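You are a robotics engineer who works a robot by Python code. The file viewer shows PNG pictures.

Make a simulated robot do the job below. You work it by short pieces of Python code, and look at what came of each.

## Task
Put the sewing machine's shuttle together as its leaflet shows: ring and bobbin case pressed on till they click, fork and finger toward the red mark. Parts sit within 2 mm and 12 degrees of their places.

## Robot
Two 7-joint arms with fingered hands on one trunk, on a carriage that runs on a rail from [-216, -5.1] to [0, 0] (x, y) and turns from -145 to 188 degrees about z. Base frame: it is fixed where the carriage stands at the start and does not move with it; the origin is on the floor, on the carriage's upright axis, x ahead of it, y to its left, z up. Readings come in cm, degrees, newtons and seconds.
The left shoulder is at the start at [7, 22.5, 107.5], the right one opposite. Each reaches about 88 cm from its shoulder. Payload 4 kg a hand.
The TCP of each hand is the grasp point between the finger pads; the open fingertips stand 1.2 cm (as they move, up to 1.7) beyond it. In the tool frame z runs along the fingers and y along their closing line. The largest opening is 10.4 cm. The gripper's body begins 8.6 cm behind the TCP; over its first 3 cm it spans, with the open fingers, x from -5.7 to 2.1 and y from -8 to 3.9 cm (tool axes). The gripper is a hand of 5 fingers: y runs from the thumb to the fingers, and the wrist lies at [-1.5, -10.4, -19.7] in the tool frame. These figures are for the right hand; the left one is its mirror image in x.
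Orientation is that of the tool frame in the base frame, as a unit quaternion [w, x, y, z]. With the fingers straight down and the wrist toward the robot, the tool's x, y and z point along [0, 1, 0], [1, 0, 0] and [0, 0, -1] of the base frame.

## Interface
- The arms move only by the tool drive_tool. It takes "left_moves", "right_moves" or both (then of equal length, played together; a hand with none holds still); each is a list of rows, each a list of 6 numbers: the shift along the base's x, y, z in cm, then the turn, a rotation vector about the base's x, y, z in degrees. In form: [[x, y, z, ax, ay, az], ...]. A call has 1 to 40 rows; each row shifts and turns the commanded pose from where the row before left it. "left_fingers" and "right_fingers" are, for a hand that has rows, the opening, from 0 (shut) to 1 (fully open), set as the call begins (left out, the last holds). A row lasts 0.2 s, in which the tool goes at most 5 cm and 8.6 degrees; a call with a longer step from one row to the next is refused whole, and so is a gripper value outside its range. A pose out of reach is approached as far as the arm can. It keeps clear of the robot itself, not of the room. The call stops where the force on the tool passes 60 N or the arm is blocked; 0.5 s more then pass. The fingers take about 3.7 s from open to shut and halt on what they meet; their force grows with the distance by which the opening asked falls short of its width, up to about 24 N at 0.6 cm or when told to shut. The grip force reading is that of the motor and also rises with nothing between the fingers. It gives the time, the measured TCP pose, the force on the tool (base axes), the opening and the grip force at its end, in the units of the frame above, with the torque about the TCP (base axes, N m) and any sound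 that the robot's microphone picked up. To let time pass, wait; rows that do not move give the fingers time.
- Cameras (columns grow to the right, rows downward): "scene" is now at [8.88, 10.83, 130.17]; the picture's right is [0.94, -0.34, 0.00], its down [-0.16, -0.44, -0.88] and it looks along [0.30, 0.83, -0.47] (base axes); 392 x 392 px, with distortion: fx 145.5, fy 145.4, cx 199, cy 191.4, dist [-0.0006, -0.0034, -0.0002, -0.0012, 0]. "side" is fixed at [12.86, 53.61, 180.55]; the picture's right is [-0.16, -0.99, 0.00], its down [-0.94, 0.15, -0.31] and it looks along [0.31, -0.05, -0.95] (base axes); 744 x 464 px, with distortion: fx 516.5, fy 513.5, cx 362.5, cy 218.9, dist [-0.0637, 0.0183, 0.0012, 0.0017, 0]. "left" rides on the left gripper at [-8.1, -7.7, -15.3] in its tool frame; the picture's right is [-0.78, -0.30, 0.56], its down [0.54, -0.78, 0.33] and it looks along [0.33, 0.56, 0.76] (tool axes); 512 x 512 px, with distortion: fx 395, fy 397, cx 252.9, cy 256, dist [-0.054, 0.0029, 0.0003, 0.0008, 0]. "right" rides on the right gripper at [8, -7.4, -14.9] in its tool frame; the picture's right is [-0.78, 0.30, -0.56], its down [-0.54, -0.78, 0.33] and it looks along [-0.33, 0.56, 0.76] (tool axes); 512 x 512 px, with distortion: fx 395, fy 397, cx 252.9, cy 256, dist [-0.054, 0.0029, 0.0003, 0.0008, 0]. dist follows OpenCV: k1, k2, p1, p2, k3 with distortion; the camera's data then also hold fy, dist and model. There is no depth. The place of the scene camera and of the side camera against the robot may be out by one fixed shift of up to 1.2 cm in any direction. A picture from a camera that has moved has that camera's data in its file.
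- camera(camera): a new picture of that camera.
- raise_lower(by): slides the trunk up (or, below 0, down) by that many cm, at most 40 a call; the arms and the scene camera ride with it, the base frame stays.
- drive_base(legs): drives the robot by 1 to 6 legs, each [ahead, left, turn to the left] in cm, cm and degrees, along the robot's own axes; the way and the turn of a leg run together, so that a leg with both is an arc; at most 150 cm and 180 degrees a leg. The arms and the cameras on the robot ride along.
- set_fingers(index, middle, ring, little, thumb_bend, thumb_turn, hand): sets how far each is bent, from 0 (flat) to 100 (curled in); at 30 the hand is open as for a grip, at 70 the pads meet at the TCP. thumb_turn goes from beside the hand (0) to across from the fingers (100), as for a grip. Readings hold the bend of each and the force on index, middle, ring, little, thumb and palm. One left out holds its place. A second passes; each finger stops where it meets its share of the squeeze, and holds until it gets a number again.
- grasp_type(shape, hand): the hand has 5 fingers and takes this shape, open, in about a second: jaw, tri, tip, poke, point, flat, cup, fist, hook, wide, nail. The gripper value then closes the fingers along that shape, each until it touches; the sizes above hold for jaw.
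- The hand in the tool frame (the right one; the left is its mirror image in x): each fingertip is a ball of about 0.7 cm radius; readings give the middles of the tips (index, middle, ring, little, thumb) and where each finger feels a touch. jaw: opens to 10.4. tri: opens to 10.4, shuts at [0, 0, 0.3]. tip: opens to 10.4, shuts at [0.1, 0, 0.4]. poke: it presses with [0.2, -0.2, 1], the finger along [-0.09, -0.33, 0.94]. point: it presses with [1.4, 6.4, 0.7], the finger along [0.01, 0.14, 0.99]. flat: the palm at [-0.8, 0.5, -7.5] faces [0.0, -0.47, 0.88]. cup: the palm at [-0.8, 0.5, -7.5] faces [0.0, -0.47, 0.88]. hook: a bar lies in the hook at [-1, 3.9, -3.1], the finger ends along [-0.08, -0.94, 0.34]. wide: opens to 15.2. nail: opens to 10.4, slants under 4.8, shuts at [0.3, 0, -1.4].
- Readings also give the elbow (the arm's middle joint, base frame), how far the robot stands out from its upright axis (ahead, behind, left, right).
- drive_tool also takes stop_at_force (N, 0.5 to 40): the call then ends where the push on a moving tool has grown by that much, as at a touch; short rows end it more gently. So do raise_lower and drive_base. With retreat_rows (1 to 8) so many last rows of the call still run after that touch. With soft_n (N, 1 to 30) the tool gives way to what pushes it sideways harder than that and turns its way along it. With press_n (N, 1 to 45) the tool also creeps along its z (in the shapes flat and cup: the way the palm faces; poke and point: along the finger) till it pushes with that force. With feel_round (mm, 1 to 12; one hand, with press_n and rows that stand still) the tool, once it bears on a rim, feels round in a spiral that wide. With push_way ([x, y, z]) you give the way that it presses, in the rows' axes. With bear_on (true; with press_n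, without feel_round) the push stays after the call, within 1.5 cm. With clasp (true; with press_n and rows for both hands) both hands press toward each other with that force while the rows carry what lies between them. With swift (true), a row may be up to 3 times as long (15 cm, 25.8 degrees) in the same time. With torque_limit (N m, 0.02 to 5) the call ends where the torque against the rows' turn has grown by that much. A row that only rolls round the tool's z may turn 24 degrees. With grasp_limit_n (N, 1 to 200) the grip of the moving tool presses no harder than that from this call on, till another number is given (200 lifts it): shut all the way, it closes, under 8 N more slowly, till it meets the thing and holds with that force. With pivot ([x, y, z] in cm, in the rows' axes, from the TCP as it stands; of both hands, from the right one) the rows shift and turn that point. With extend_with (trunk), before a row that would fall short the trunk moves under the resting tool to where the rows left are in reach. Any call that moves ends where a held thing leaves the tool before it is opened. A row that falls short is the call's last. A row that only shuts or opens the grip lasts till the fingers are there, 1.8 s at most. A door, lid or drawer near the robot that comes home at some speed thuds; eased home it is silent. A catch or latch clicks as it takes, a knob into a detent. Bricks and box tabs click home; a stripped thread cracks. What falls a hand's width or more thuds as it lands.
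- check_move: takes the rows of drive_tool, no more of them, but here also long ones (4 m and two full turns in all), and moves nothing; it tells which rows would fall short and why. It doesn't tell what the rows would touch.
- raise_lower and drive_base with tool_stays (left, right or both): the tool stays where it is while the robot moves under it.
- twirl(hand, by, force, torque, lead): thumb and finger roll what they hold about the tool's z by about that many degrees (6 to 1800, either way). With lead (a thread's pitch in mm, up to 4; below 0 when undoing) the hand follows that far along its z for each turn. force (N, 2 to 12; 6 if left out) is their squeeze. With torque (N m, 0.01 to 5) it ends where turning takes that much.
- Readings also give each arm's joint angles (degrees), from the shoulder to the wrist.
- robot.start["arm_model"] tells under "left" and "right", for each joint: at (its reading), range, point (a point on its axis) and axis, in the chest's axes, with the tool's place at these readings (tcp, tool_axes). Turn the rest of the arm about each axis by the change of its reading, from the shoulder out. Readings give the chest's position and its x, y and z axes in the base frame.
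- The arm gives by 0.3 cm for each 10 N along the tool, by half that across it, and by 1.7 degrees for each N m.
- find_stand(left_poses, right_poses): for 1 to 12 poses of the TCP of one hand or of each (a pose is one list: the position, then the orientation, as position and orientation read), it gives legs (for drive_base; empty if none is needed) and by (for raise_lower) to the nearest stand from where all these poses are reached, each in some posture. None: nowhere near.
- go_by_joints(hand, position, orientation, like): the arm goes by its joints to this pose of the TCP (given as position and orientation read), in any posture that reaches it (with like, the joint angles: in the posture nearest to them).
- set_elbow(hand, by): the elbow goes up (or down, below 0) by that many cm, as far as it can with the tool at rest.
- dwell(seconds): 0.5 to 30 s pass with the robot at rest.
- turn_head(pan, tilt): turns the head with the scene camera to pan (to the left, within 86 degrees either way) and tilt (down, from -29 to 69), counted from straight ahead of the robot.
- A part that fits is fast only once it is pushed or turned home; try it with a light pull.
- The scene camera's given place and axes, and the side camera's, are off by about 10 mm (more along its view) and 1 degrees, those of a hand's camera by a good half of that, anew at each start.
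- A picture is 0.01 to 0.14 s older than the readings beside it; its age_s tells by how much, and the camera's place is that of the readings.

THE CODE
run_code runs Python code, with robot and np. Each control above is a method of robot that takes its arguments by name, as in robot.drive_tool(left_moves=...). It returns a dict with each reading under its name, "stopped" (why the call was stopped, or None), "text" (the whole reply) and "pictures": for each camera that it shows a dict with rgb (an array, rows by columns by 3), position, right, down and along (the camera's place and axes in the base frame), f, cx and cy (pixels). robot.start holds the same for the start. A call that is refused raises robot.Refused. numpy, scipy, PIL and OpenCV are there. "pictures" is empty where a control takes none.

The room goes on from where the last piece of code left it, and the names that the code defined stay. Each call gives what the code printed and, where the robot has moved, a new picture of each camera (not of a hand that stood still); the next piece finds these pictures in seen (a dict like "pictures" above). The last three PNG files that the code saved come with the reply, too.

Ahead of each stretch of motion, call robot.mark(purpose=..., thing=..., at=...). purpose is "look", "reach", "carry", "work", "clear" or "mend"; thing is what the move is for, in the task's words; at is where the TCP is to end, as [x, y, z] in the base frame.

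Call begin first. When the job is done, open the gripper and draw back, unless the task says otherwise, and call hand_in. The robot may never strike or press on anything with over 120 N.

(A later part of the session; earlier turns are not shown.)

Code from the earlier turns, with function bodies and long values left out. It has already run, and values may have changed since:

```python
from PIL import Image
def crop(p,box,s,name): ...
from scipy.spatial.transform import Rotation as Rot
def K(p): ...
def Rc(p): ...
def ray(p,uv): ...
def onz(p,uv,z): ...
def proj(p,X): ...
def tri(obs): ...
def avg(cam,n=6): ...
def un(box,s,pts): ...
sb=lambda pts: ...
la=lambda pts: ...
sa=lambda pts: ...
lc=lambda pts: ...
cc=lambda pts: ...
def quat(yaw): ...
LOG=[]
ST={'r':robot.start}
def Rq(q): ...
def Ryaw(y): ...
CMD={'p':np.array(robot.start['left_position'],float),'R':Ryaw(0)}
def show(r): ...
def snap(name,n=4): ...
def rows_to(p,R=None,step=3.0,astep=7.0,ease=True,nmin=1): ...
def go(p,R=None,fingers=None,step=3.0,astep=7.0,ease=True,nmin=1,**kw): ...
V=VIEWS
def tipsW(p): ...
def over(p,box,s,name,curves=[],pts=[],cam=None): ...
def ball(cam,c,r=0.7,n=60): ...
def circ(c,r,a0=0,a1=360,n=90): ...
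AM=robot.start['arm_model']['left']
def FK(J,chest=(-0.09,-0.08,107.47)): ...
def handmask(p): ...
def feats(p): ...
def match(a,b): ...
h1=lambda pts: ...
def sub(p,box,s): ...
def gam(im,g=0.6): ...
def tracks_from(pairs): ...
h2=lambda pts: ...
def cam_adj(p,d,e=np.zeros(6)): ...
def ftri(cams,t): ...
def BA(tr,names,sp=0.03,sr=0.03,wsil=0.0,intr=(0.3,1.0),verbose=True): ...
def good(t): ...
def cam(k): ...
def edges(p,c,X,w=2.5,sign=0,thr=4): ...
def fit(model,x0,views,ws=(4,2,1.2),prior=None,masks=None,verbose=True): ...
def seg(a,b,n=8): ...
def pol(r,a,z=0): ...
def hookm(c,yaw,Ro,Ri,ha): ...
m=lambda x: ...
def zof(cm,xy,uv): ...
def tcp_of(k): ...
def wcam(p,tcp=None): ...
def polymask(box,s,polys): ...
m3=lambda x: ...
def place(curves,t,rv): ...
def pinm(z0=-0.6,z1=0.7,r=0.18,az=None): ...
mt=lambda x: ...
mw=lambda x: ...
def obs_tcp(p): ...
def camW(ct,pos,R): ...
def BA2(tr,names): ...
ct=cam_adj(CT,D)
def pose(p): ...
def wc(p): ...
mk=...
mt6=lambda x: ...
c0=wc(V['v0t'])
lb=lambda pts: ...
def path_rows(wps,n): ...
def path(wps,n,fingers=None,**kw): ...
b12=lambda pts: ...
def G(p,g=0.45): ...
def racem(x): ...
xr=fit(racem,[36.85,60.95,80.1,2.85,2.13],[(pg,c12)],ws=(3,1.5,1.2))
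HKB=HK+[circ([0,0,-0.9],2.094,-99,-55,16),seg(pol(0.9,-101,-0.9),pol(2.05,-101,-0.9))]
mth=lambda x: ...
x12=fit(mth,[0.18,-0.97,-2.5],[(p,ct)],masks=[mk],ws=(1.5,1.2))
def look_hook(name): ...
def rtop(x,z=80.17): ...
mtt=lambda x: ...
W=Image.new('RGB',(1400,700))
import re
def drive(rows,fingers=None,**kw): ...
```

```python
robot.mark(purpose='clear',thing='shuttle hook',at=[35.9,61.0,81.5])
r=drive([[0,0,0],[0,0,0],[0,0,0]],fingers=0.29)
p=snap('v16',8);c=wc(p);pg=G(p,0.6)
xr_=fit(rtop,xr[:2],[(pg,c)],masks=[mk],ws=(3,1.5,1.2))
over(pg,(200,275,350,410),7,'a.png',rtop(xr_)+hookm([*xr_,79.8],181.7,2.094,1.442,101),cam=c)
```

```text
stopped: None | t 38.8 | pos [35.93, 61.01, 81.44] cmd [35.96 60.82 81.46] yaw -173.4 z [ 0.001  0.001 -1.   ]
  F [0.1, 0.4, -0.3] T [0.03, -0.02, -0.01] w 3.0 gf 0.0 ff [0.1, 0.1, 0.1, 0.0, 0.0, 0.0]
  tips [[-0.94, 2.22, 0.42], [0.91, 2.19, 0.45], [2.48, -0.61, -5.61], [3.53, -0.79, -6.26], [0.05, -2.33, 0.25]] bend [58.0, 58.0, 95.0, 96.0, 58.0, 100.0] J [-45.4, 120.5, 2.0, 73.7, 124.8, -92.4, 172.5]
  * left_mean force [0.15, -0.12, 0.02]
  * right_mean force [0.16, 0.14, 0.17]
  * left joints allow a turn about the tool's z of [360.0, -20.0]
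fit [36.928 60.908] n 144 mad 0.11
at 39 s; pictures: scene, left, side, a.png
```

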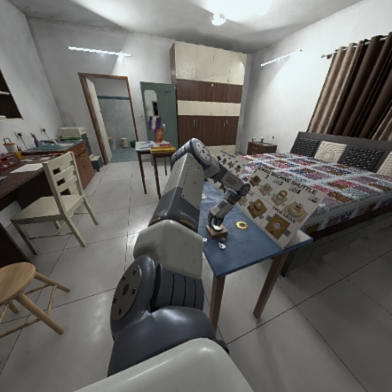

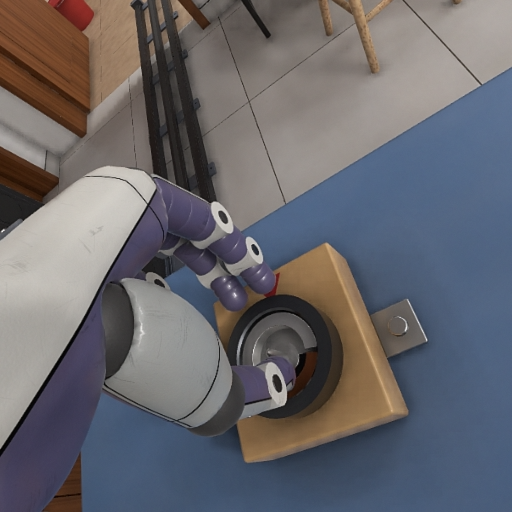

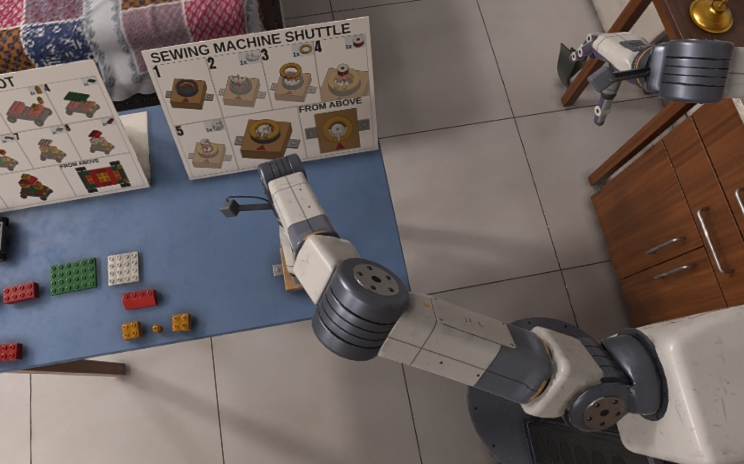

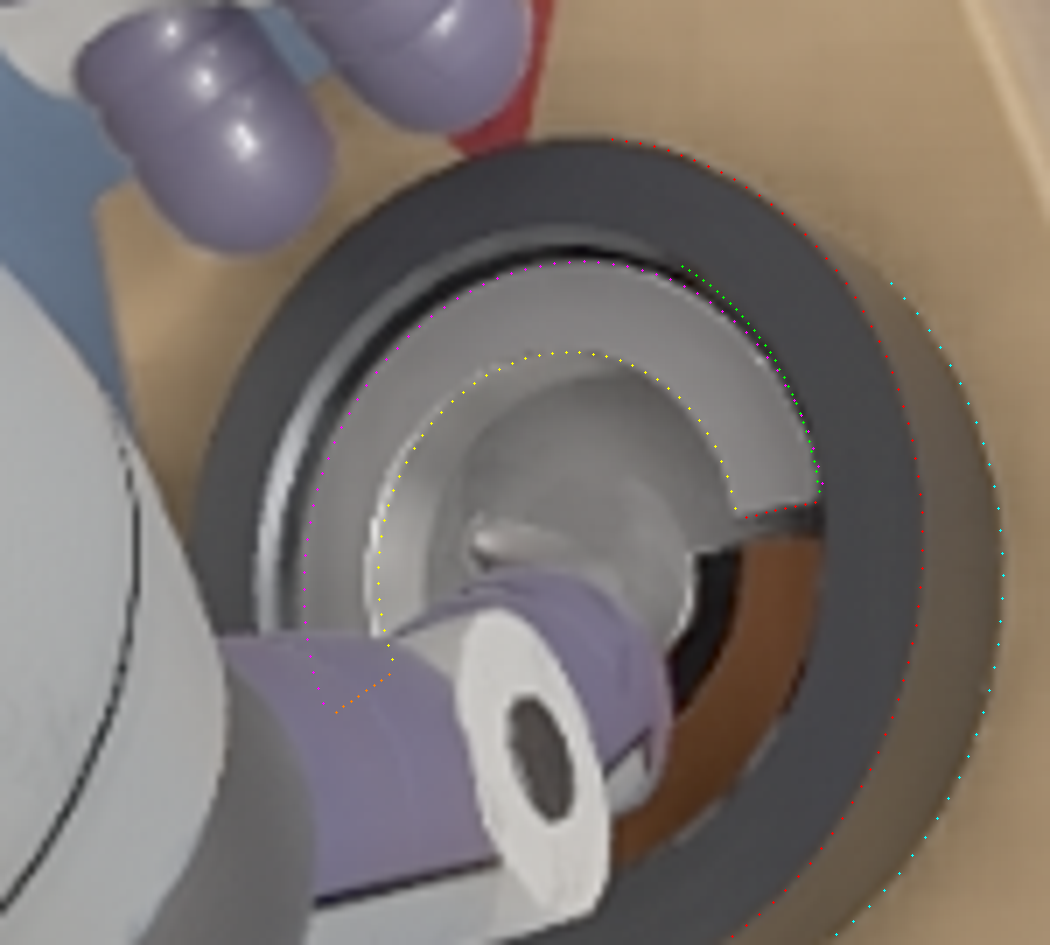

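```python
mk16=polymask((200,275),7,[[(150,620),(380,615),(440,570),(540,550),(640,590),(690,700),(660,830),(500,945),(150,945)]])
full=lambda x:[circ([x[0],x[1],80.17],x[2],-30,270,120),circ([x[0],x[1],80.17],x[3],80,270,70)]
xf=fit(full,[*xr_,2.91,2.22],[(pg,c)],masks=[mk16],ws=(1.5,1.2))
xs=fit(lambda x:hookm(x[:3],x[3],2.094,1.442,101),[*xr_,79.87,181],[(pg,c)],masks=[mk16],ws=(2,1.2),prior=lambda x:[(x[2]-79.87)/0.05])
print(onz(c0,la([(248,627),(240,497),(300,508)]),76.6))
rm=lambda x:[circ([x[0],x[1],76.6],x[2],0,356),circ([x[0],x[1],76.6],x[3],0,356,60)]
g0=onz(c0,la([(248,627)]),76.6)[0]
xg=fit(rm,[*g0[:2],3,1.8],[(V['v0t'],c0)],ws=(2,1.2))
W=Image.new('RGB',(1500,900))
W.paste(gam(sub(V['v0t'],(208,305,264,361),12),.7),(0,0));W.paste(gam(sub(V['v3b'],(140,472,230,512),9),.7),(680,0));W.paste(gam(sub(V['v7'],(155,260,210,315),9),.7),(680,380));W.save('a.png')
```

```text
fit [36.926 60.908  2.912  2.266] n 166 mad 0.09
fit [ 36.934  60.907  79.876 181.739] n 99 mad 0.11
[[52.218 61.084 76.6  ]
 [54.66  60.415 76.6  ]
 [53.773 59.257 76.6  ]]
fit [52.328 61.182  2.904  1.77 ] n 139 mad 0.09
at 39 s; pictures: a.png
```

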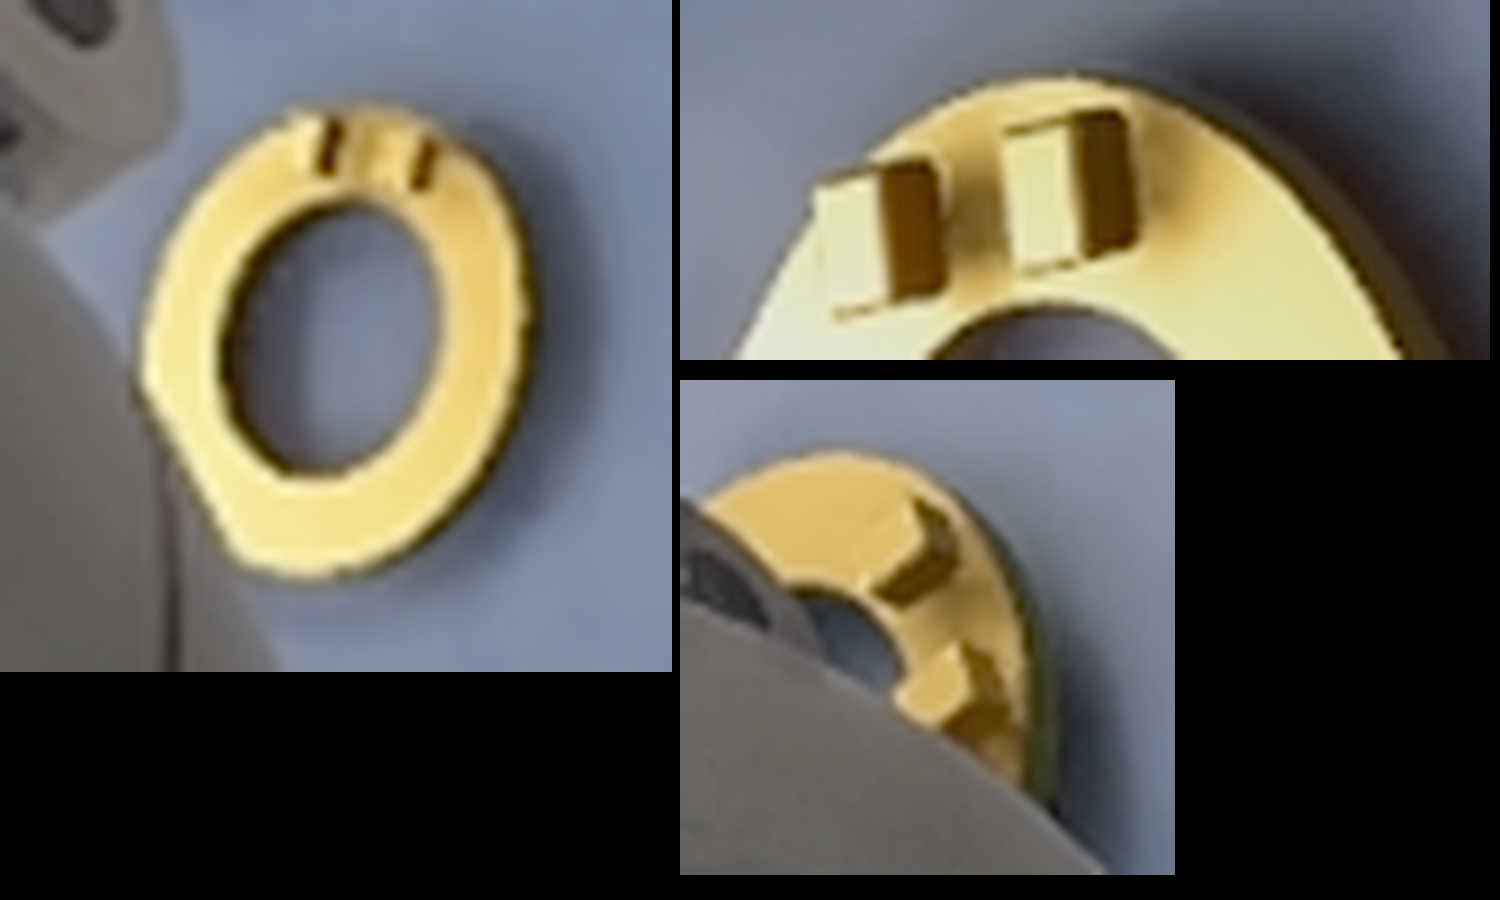

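```python
robot.mark(purpose='reach',thing='ring',at=[52.3,61.15,77.25])
r=path([(0.25,[36.6,60.82,84.2],182),(0.7,[49.5,61.0,83.5],128),(1,[52.2,61.05,79.6],115)],16,fingers=0.69)
p=snap('v17');c=wc(p);P_,R_=pose(p);print(P_)
over(p,(180,230,370,450),5,'a.png',rm(xg),cam=c)
```

```text
max step 2.39 9.7
Traceback (most recent call last):
  File "code37", line 3, in <module>
    r=path([(0.25,[36.6,60.82,84.2],182),(0.7,[49.5,61.0,83.5],128),(1,[52.2,61.05,79.6],115)],16,fingers=0.69)
  File "code28", line 15, in path
    return drive(rows,fingers,**kw)
  File "code34", line 7, in drive
    r=robot.drive_tool(left_moves=rows,**kw)
Refused: row 7 steps farther than a row can; nothing moved
at 39 s; pictures: scene, side
```

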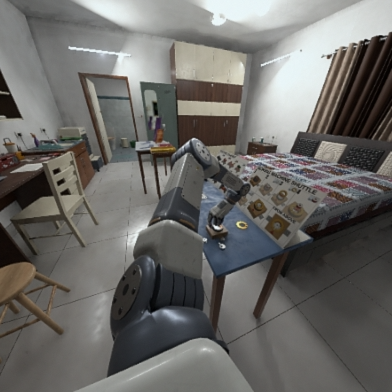

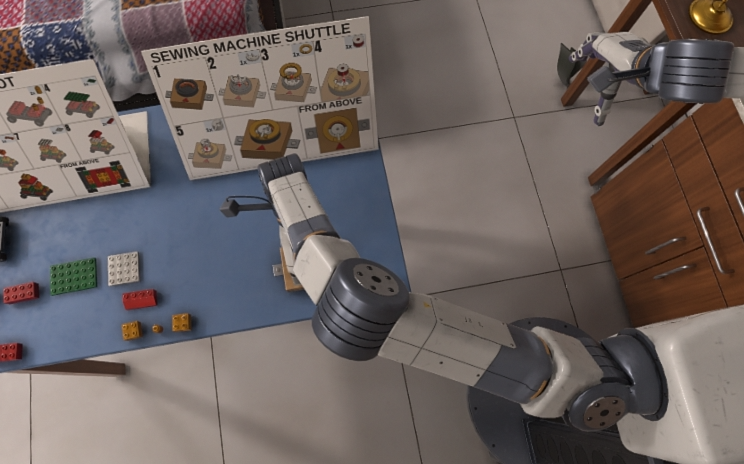

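```python
r=path([(0.22,[36.6,60.82,84.2],180),(0.7,[49.5,61.0,83.5],128),(1,[52.2,61.05,79.6],115)],18,fingers=0.69)
p=snap('v17');c=wc(p);P_,R_=pose(p);print(P_)
over(p,(180,230,370,450),5,'a.png',rm(xg),cam=c)
```

```text
max step 2.0 7.6
stopped: None | t 42.8 | pos [52.44, 61.22, 79.64] cmd [52.2  61.05 79.6 ] yaw 115.1 z [ 0.002  0.    -1.   ]
  F [0.5, 0.1, -0.2] T [0.03, -0.01, -0.01] w 7.15 gf 0.0 ff [0.0, 0.0, 0.1, 0.0, 0.0, 0.0]
  tips [[-0.9, 4.25, 0.42], [0.97, 4.31, 0.42], [2.48, -0.61, -5.61], [3.6, -0.89, -6.04], [0.01, -4.4, 0.36]] bend [42.0, 42.0, 95.0, 96.0, 43.0, 99.0] J [-61.7, 134.4, 14.3, 68.6, 99.9, -70.8, 125.9]
  * left joints allow a turn about the tool's z of [90.0, -10.0]
[52.365 61.257 79.594]
at 43 s; pictures: scene, left, side, a.png
```

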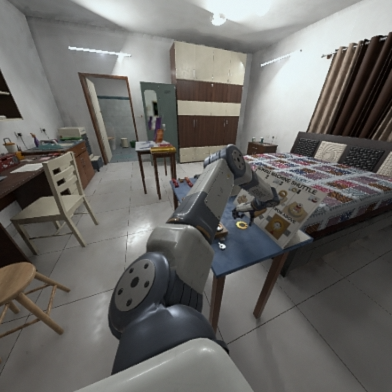

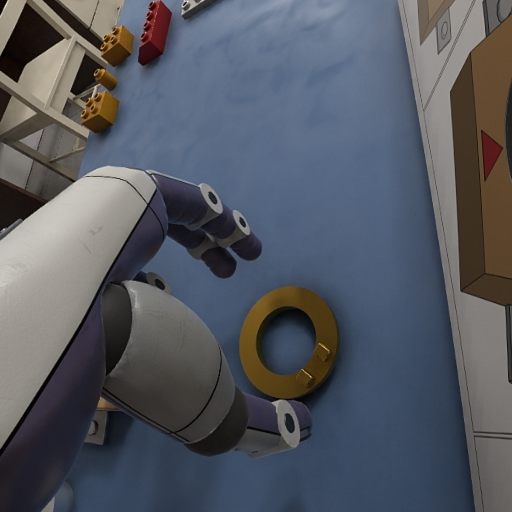

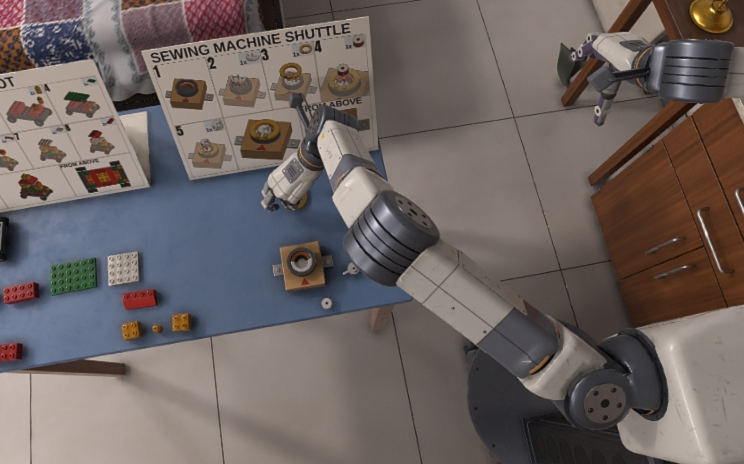

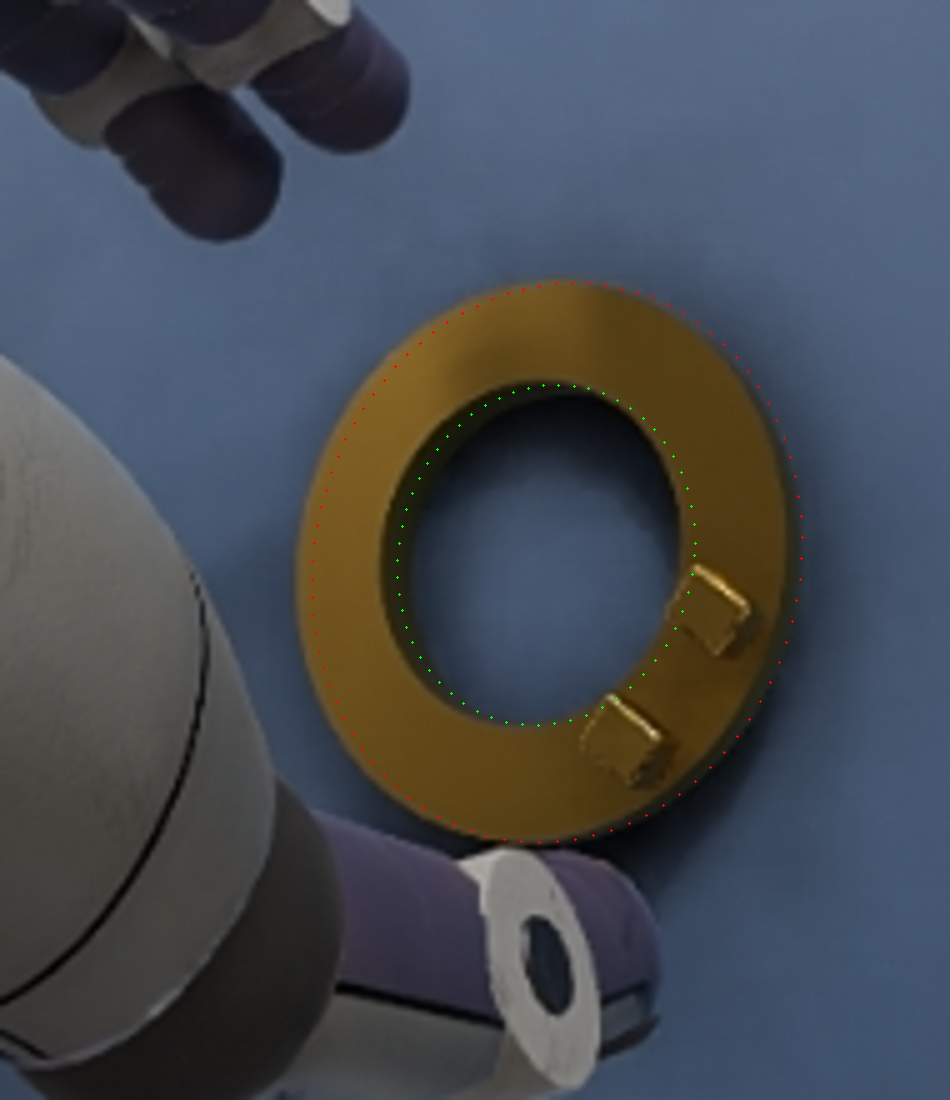

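```python
pg=G(p,0.6)
rm2=lambda x:[circ(x[:3],x[3],30,300,90),circ(x[:3],x[4],0,280,60),circ([x[0],x[1],76.0],x[4],110,220,30)]
xg2=fit(rm2,[52.17,61.2,76.65,2.9,1.78],[(pg,c)],ws=(2,1.5,1.2))
rm3=lambda x:[circ(x[:3],x[3],0,356,90),circ(x[:3],x[4],0,356,60)]
xg3=fit(rm3,xg2,[(pg,c),(V['v0t'],c0),(V['v3b'],wc(V['v3b']))],ws=(2,1.5,1.2))
crop(pg,(280,325,345,400),13,'a.png')
cv=wc(V['v3b']);f3=lambda pts:un((140,472),9,np.array(pts)-[680,0])
print(onz(cv,f3([(1003,128),(1070,115),(1085,260),(1022,274),(812,184),(878,168),(890,303),(833,318)]),77.15))
print(onz(cv,f3([(1128,108),(1143,245),(938,157),(948,290)]),76.7))
print(onz(c,un((180,230),5,[(696,565),(748,612),(719,655),(667,607),(612,694),(661,741),(630,785),(580,740)]),77.15))
```

```text
fit [52.153 61.195 76.642  2.921  1.798] n 175 mad 0.10
fit [52.225 61.166 76.758  2.904  1.791] n 298 mad 0.19
[[54.143 59.172 77.15 ]
 [53.816 58.775 77.15 ]
 [53.241 59.216 77.15 ]
 [53.531 59.594 77.15 ]
 [55.048 60.428 77.15 ]
 [54.717 59.997 77.15 ]
 [54.16  60.414 77.15 ]
 [54.432 60.788 77.15 ]]
[[53.792 58.757 76.7  ]
 [53.24  59.182 76.7  ]
 [54.701 59.961 76.7  ]
 [54.159 60.394 76.7  ]]
[[54.366 60.857 77.15 ]
 [54.904 60.394 77.15 ]
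 [54.608 60.002 77.15 ]
 [54.063 60.465 77.15 ]
 [53.487 59.649 77.15 ]
 [54.015 59.213 77.15 ]
 [53.697 58.807 77.15 ]
 [53.151 59.216 77.15 ]]
at 43 s; pictures: a.png
```

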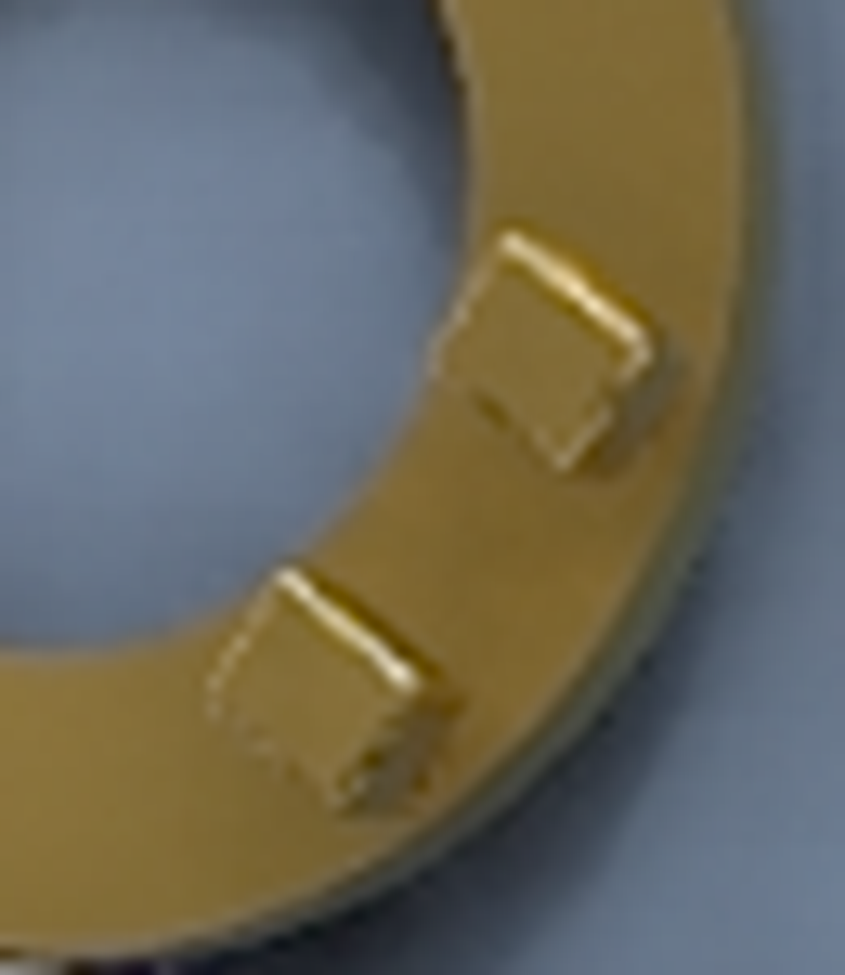

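```python
rows=[[-0.07,-0.03,-0.45,0,0,0],[-0.07,-0.03,-0.6,0,0,0],[0,0,-0.55,0,0,0],[0,0,-0.35,0,0,0],[0,0,-0.2,0,0,0]]+[[0,0,-0.06,0,0,0]]*10
t=robot.check_move(left_moves=rows)['text'];print(t)
assert 'every row is in reach' in t
r=drive(rows,stop_at_force=2)
p=snap('v18');P_,R_=pose(p);print(P_)
def rect(x0,x1,y0,y1,z,n=5):
    c=[np.array(v,float) for v in [(x0,y0,z),(x1,y0,z),(x1,y1,z),(x0,y1,z)]]; return [seg(c[i],c[(i+1)%4],n) for i in range(4)]
RG=[circ([0,0,0],2.91,0,357,120),circ([0,0,0],1.795,35,325,60)]+rect(1.96,2.66,.5,1,.48)+rect(1.96,2.66,-1,-.5,.48)
zt=P_[2]-76.68
mr=lambda x:place(RG,[x[0],x[1],zt],[0,0,x[2]])
x18=fit(mr,[0,0,-151.4],[(G(p,.6),ct)],ws=(3,1.5,1.2),prior=lambda x:[(x[2]+151.4)/0.5]);print(zt)
over(G(p,.6),(170,230,340,450),5,'a.png',mr(x18),cam=ct)
```

```text
every row is in reach
left fingertips at the last pose, as now bent (base frame): [[51.2, 65.4, 76.4], [49.5, 64.7, 76.4], [50.2, 59.5, 82.4], [49.3, 58.8, 82.9], [54.0, 57.2, 76.5]]
stopped: stopped in row 11 (left hand): the force on the tool changed by as much as was asked; the commanded pose now lies on the row's line, as far along as the tool got | t 45.6 | pos [52.16, 61.08, 77.19] cmd [52.06  60.99  77.247] yaw 115.1 z [ 0.002  0.002 -1.   ]
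  F [-0.4, -0.3, 0.2] T [0.0, 0.02, 0.0] w 7.14 gf 0.0 ff [0.0, 0.4, 0.1, 0.1, 0.0, 0.0]
  tips [[-0.9, 4.25, 0.42], [0.82, 4.34, 0.39], [2.48, -0.61, -5.61], [3.6, -0.89, -6.04], [0.01, -4.4, 0.36]] bend [42.0, 43.0, 95.0, 96.0, 42.0, 99.0] J [-64.9, 134.6, 14.8, 68.0, 99.7, -68.8, 127.4]
  * left_touch [None, [1.21, 4.25, 1.24], None, None, None]
  * left joints allow a turn about the tool's z of [90.0, 0.0]
  * stopped in row 11 (left hand) the force on the tool changed by as much as was asked; the commanded pose now lies on the row's line, as far along as the tool got
[52.159 61.193 77.229]
fit [  -0.042    0.015 -151.843] n 199 mad 0.18
0.5492075165105632
at 46 s; pictures: scene, left, side, a.png
```

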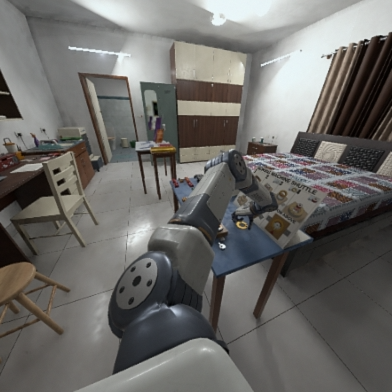

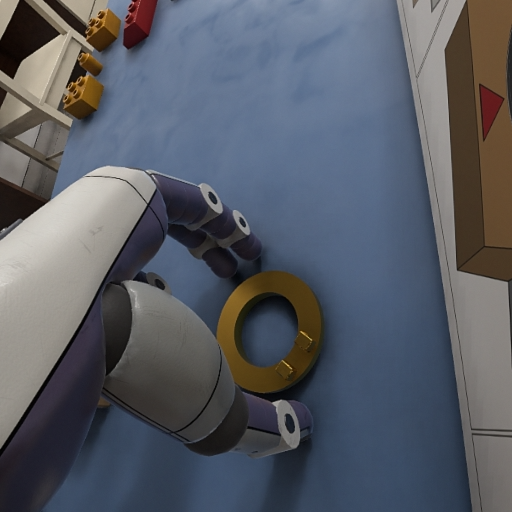

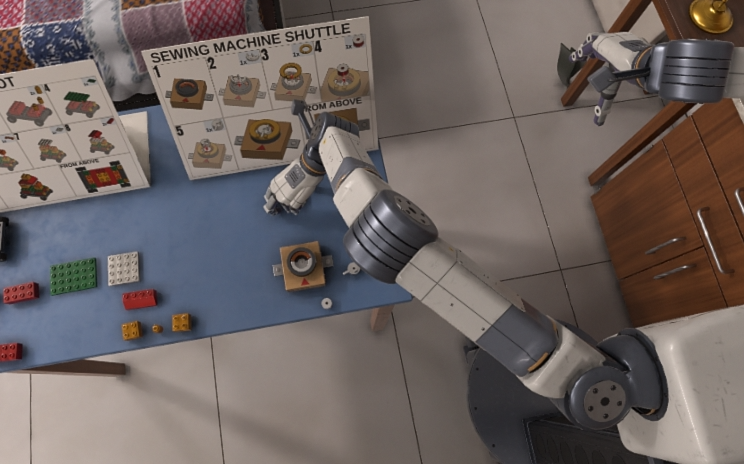

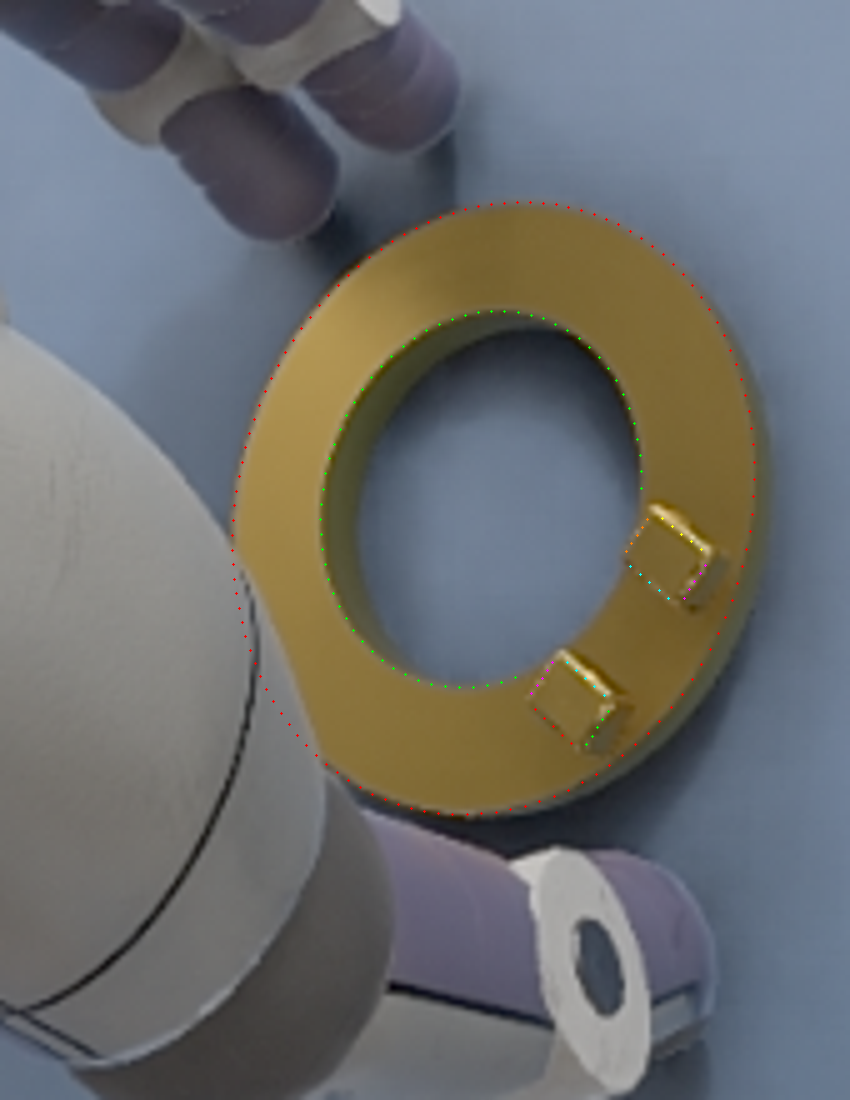

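```python
r=drive([[0,0,0]]*5,fingers=0,grasp_limit_n=7.5)
ff=r['left_finger forces']
if min(ff[0],ff[1])>1 and ff[4]>3 and 4.8<r['left_gripper_width']<5.9:
    robot.mark(purpose='carry',thing='ring',at=[36.93,60.91,81.1])
    r=drive([[0,0,0.2],[0,0,0.4],[0,0,0.5],[0,0,0.4]])
p=snap('v19')
mr6=lambda x:place(RG,x[:3],x[3:])
x19=fit(mr6,[x18[0],x18[1],zt,0,0,x18[2]],[(G(p,.6),ct)],ws=(3,1.5,1.2))
over(G(p,.6),(170,230,340,450),5,'a.png',mr6(x19),cam=ct)
```

```text
stopped: None | t 47.8 | pos [52.24, 61.08, 77.15] cmd [52.06  60.99  77.247] yaw 115.1 z [ 0.004 -0.001 -1.   ]
  F [0.3, -1.3, 2.0] T [-0.03, -0.01, 0.05] w 5.01 gf 4.6 ff [1.8, 1.4, 0.0, 0.0, 4.2, 0.0]
  tips [[-0.92, 3.11, 0.4], [0.8, 3.14, 0.47], [2.57, -0.74, -6.13], [3.6, -0.71, -6.64], [-0.05, -3.51, 0.33]] bend [51.0, 52.0, 99.0, 100.0, 50.0, 100.0] J [-64.7, 134.5, 14.9, 68.0, 99.7, -68.8, 127.3]
  * left_mean force [0.4, -0.13, 1.22]
  * left_touch [[-0.74, 2.69, 0.74], [0.69, 2.62, 0.7], None, None, [0.01, -3.02, 0.58]]
  * right_mean force [0.03, 0.22, -0.06]
  * left joints allow a turn about the tool's z of [90.0, 0.0]
stopped: stopped in row 4 (left hand): the held thing left the tool; the commanded pose is now the measured one | t 49.0 | pos [52.25, 61.06, 78.59] cmd [52.06  60.99  78.617] yaw 115.1 z [ 0.004  0.001 -1.   ]
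  F [-0.3, 0.0, -0.1] T [0.03, -0.04, 0.02] w 3.04 gf 0.1 ff [0.0, 0.0, 0.1, 0.0, 0.1, 0.1]
  tips [[-0.77, 2.13, 0.3], [0.79, 2.05, 0.36], [2.51, -0.71, -5.72], [3.7, -0.8, -6.39], [-0.02, -2.11, 0.26]] bend [59.0, 59.0, 96.0, 97.0, 59.0, 100.0] J [-62.6, 134.3, 14.5, 68.9, 99.5, -70.1, 126.8]
  * left joints allow a turn about the tool's z of [90.0, -10.0]
  * stopped in row 4 (left hand) the held thing left the tool; the commanded pose is now the measured one
fit [  -0.245   -0.262    0.144    5.074   -2.294 -149.129] n 63 mad 0.40
at 50 s; pictures: scene, left, side, a.png
```

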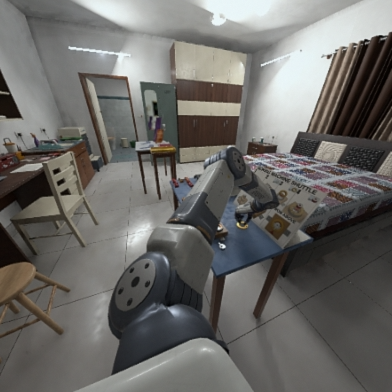

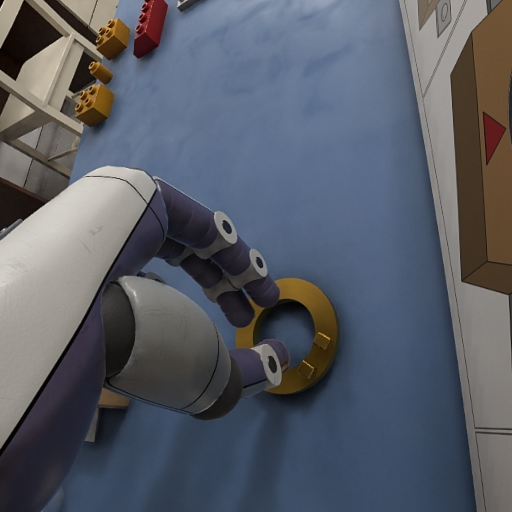

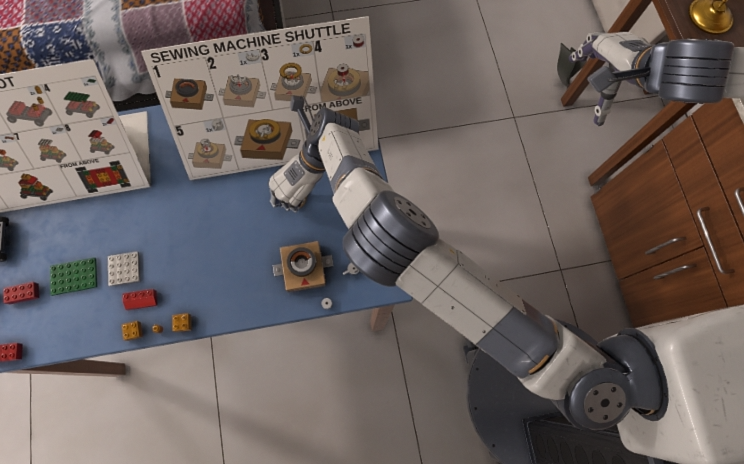

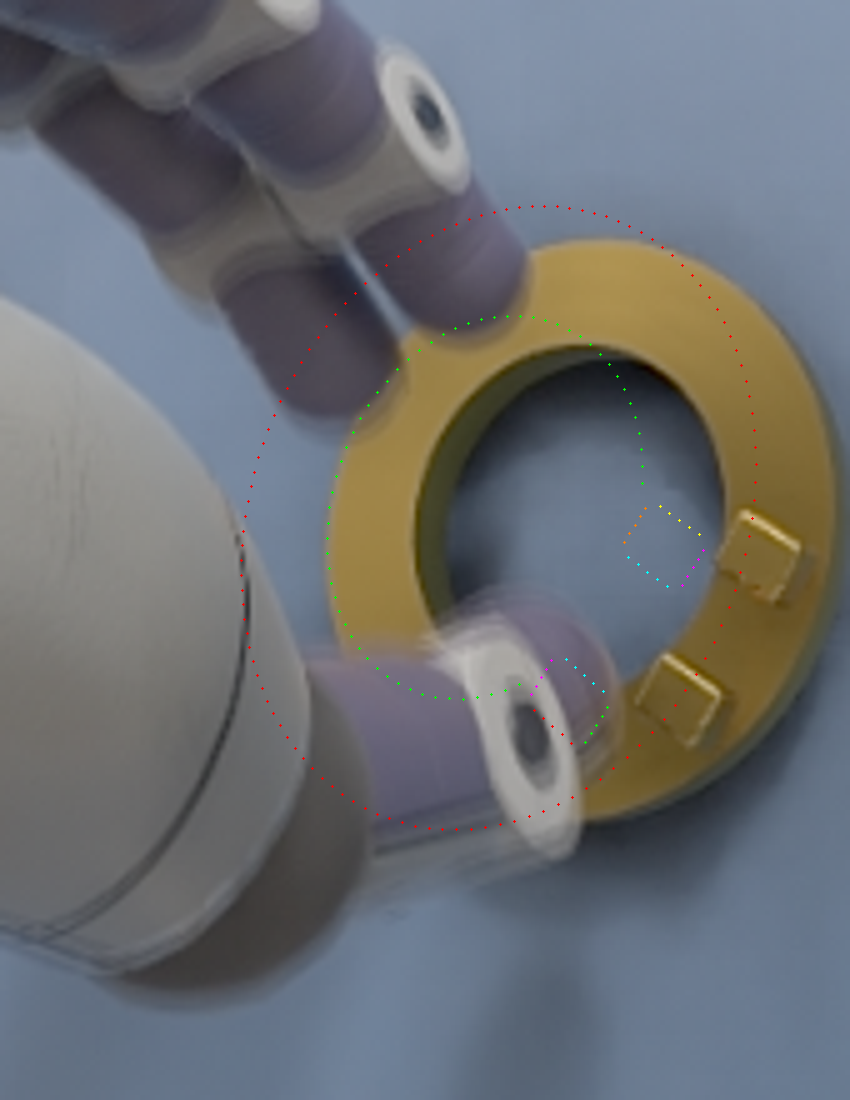

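```python
p=snap('v19');c=wc(p);P_,R_=pose(p)
def placeW(curves,x):
    R=Rot.from_euler('z',x[3],degrees=True).as_matrix()
    if len(x)>4: R=Rot.from_rotvec(np.radians([x[4],x[5],0])).as_matrix()@R
    return [np.array(X)@R.T+np.array(x[:3]) for X in curves]
g=onz(c,un((170,230),5,[(572,523)]),76.68)[0];print(g)
mrw=lambda x:placeW(RG,[x[0],x[1],76.68,x[2]])
xg4=fit(mrw,[g[0],g[1],-36.5],[(G(p,.6),c)],ws=(4,2,1.2))
over(G(p,.6),(170,230,350,450),5,'a.png',mrw(xg4),cam=c)
yaw=xg4[2]+161.5; tg=np.r_[xg4[:2],79.4]-pol(2.0,yaw)-pol(0.1,yaw+90)-[0.15,0.15,0]; print(yaw,tg)
rows=path_rows([(1,tg,yaw)],4)+[[0,0,-2.4,0,0,0]]
print(robot.check_move(left_moves=rows)['text'])
```

```text
[52.53  61.133 76.68 ]
fit [ 52.389  61.204 -31.07 ] n 165 mad 0.19
130.42983604956663 [53.612 59.597 79.4  ]
max step 0.77 5.3
left hand would fall short: row 5 (row 5: joint 1, 2 at its end (1 is at the shoulder); short by 2.4 cm and 0.0 degrees; another posture of the arm reaches the last pose; with extend_with the robot looks for a place from which the rows are in reach)
left fingertips at the last pose, as now bent (base frame): [[53.8, 60.9, 76.7], [52.7, 59.7, 76.7], [52.3, 57.5, 82.6], [51.4, 56.7, 83.3], [54.6, 58.9, 76.8]]
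at 50 s; pictures: scene, left, side, a.png
```

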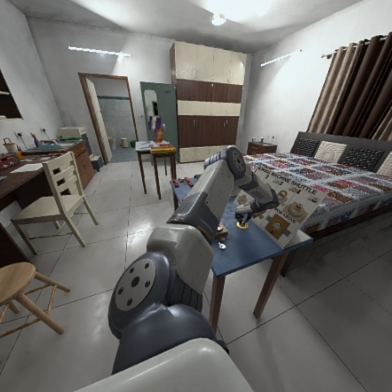

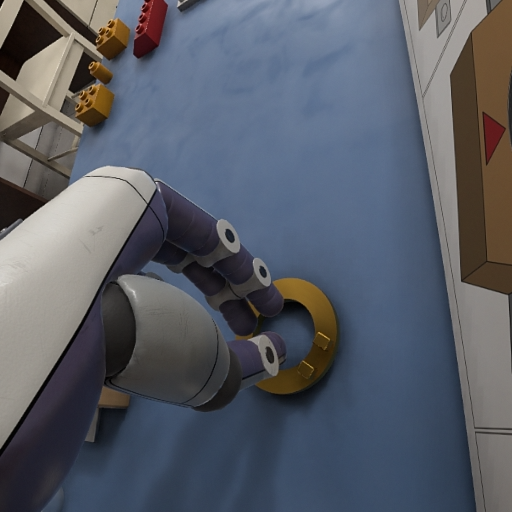

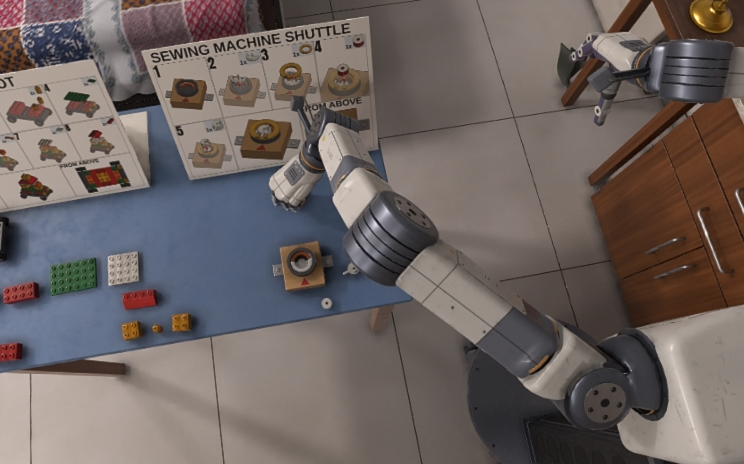

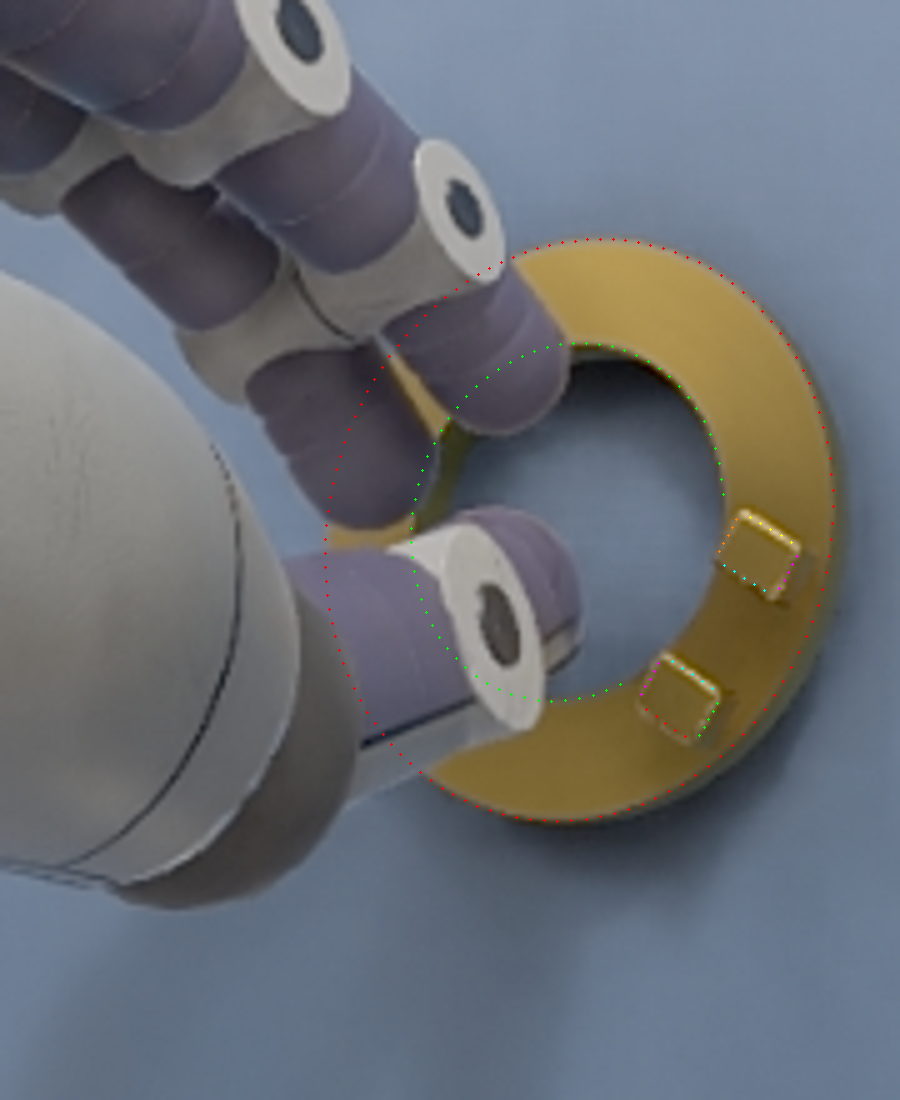

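```python
from scipy.optimize import minimize
RNG=np.array(AM['range'])
def margin(pos,R,J0,dz=0):
    ch=(-0.02,0.07,107.44+dz)
    def con(x):
        f,Rf=FK(x[:7],ch);return np.r_[f-pos,np.degrees((Rf*R.inv()).as_rotvec())]
    s=minimize(lambda x:-x[7],np.r_[J0,0],constraints=[{'type':'eq','fun':con},{'type':'ineq','fun':lambda x:np.r_[x[:7]-RNG[:,0]-x[7],RNG[:,1]-x[:7]-x[7]]}],method='SLSQP',options={'maxiter':60})
    return np.round(s.x,0),round(np.abs(con(s.x)).max(),2)
J0=ST['r']['left_joint angles']
for dz in (0,-4,-8,-12):
    print(dz)
    for n,pos,yw,j in [('ring',[53.7,59.7,77],130,J0),('place',[35,61.5,81],-17,V['v2']['J']),('bob',[28.4,57.1,77.2],20,V['v7']['J']),('race',[36.9,60.9,82],70,V['v7']['J'])]:
        print('  ',n,*margin(np.array(pos),Ryaw(yw),j,dz))
```

```text
0
   ring [-71. 148.  -0.  55. 130. -70. 127.  -5.] 0.0
   place [-31.  55.  56.  95.  85. -80. -40.  35.] 0.0
   bob [  74.  124. -103.  121.   61.  -29.   34.   23.] 0.0
   race [  4. 118. -39. 115.  57. -51. 111.  29.] 0.0
-4
   ring [-65. 146.   3.  58. 125. -74. 127.   1.] 0.0
   place [-34.  58.  60.  96.  88. -83. -37.  32.] 0.0
   bob [ 60. 127. -90. 123.  70. -25.  33.  20.] 0.0
   race [ 14. 119. -41. 116.  63. -56. 102.  28.] 0.0
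-8
   ring [-61. 142.  11.  59. 116. -81. 128.   5.] 0.0
   place [-37.  62.  66.  96.  91. -86. -34.  29.] 0.0
   bob [ 77. 130. -90. 125.  78. -42.  21.  17.] 0.0
   race [ 23. 119. -41. 116.  68. -63.  95.  28.] 0.0
-12
   ring [-57. 138.  18.  59. 109. -88. 128.   9.] 0.0
   place [-40.  66.  71.  95.  93. -89. -32.  26.] 0.0
   bob [ 98. 130. -90. 125.  80. -62.  16.  17.] 0.0
   race [ 30. 118. -39. 115.  72. -70.  88.  29.] 0.0
at 50 s; pictures: none, as the robot has not moved
```

```python
robot.mark(purpose='mend',thing='ring',at=[53.76,59.75,77.1])
r=robot.raise_lower(by=-10,tool_stays='left');show(r);print(r['chest position'],r['trunk travel left (down, up)'],[l['chest position'] for l in LOG[-4:]])
CH=np.array([-0.09,-0.08,107.47])+[0,0,r['chest position'][2]-LOG[-1]['chest position'][2]]
FK0=FK
def FK(J,chest=None): return FK0(J,CH if chest is None else chest)
for k in V: V[k]['chest']=(-0.09,-0.08,107.47)
def pose(p):
    p.setdefault('chest',CH.copy())
    f,Rf=FK(p['J'],p['chest']); return 0.6*obs_tcp(p)+0.4*(f+[0.07,0.15,-0.03]),Rq(p['q'])
print(FK(r['left_joint angles'])[0])
r=path([(1,tg,yaw)],4)
r=robot.set_fingers(index=29,middle=29,thumb_bend=58,hand='left');show(r)
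p=snap('v20');c=wc(p);P_,R_=pose(p);print(P_,FK(p['J'])[0])
xg5=fit(mrw,xg4,[(G(p,.6),c)],ws=(3,2,1.2));print('ring in tool',R_.inv().apply(np.r_[xg5[:2],76.68]-P_))
over(G(p,.6),(170,200,350,420),5,'a.png',mrw(xg5),cam=c)
```

```text
stopped: None | t 51.9 | pos [52.24, 61.05, 78.59] cmd [52.06  60.99  78.617] yaw 115.1 z [ 0.002  0.    -1.   ]
  F [0.3, -0.3, -0.6] T [0.01, 0.01, 0.0] w 0.0 gf 3.0 ff [0.0, 0.0, 0.0, 0.0, 0.0, 0.1]
  tips [[-0.88, 0.28, 0.42], [0.74, 0.32, 0.38], [2.47, -0.62, -6.11], [3.6, -0.64, -6.67], [-0.08, -0.58, 0.26]] bend [70.0, 71.0, 99.0, 99.0, 70.0, 100.0] J [-48.8, 133.9, 12.6, 71.2, 100.2, -79.3, 121.1]
[-0.08, 0.0, 97.35] [-46.9, 47.1] [[-0.03, 0.02, 107.42], [-0.04, 0.01, 107.42], [-0.04, -0.01, 107.42], [-0.03, 0.01, 107.42]]
[52.128 60.986 78.801]
max step 0.77 5.3
stopped: None | t 53.1 | pos [53.76, 59.65, 79.47] cmd [53.612 59.597 79.4  ] yaw 130.3 z [ 0.006  0.002 -1.   ]
  F [-0.7, -0.3, 0.4] T [0.0, -0.01, 0.02] w 0.0 gf 2.3 ff [0.1, 0.0, 0.0, 0.1, 0.0, 0.1]
  tips [[-0.88, 0.28, 0.42], [0.74, 0.32, 0.38], [2.47, -0.62, -6.11], [3.6, -0.64, -6.67], [-0.08, -0.58, 0.26]] bend [70.0, 71.0, 99.0, 99.0, 70.0, 100.0] J [-56.6, 139.0, 16.5, 58.9, 109.6, -88.5, 127.5]
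  * left joints allow a turn about the tool's z of [190.0, -20.0]
stopped: None | t 54.4 | pos [53.76, 59.67, 79.45] cmd [53.612 59.597 79.4  ] yaw 130.2 z [ 0.006  0.002 -1.   ]
  F [0.3, -0.4, 0.1] T [-0.01, 0.03, 0.02] w 3.15 gf 0.1 ff [0.1, 0.0, 0.0, 0.0, 0.1, 0.0]
  tips [[-0.76, 2.15, 0.8], [0.97, 1.73, 0.81], [2.47, -0.62, -6.11], [3.6, -0.64, -6.67], [0.11, -2.37, 0.37]] bend [55.0, 59.0, 99.0, 99.0, 58.0, 100.0] J [-56.5, 138.9, 16.4, 59.0, 109.6, -88.4, 127.5]
  * left_mean force [-0.03, 0.08, 0.08]
  * right_mean force [-0.06, 0.01, -0.06]
[53.711 59.776 79.484] [53.618 59.637 79.572]
fit [ 52.368  61.222 -32.19 ] n 167 mad 0.20
ring in tool [0.107 1.977 2.799]
at 54 s; pictures: scene, right, left, side, a.png
```

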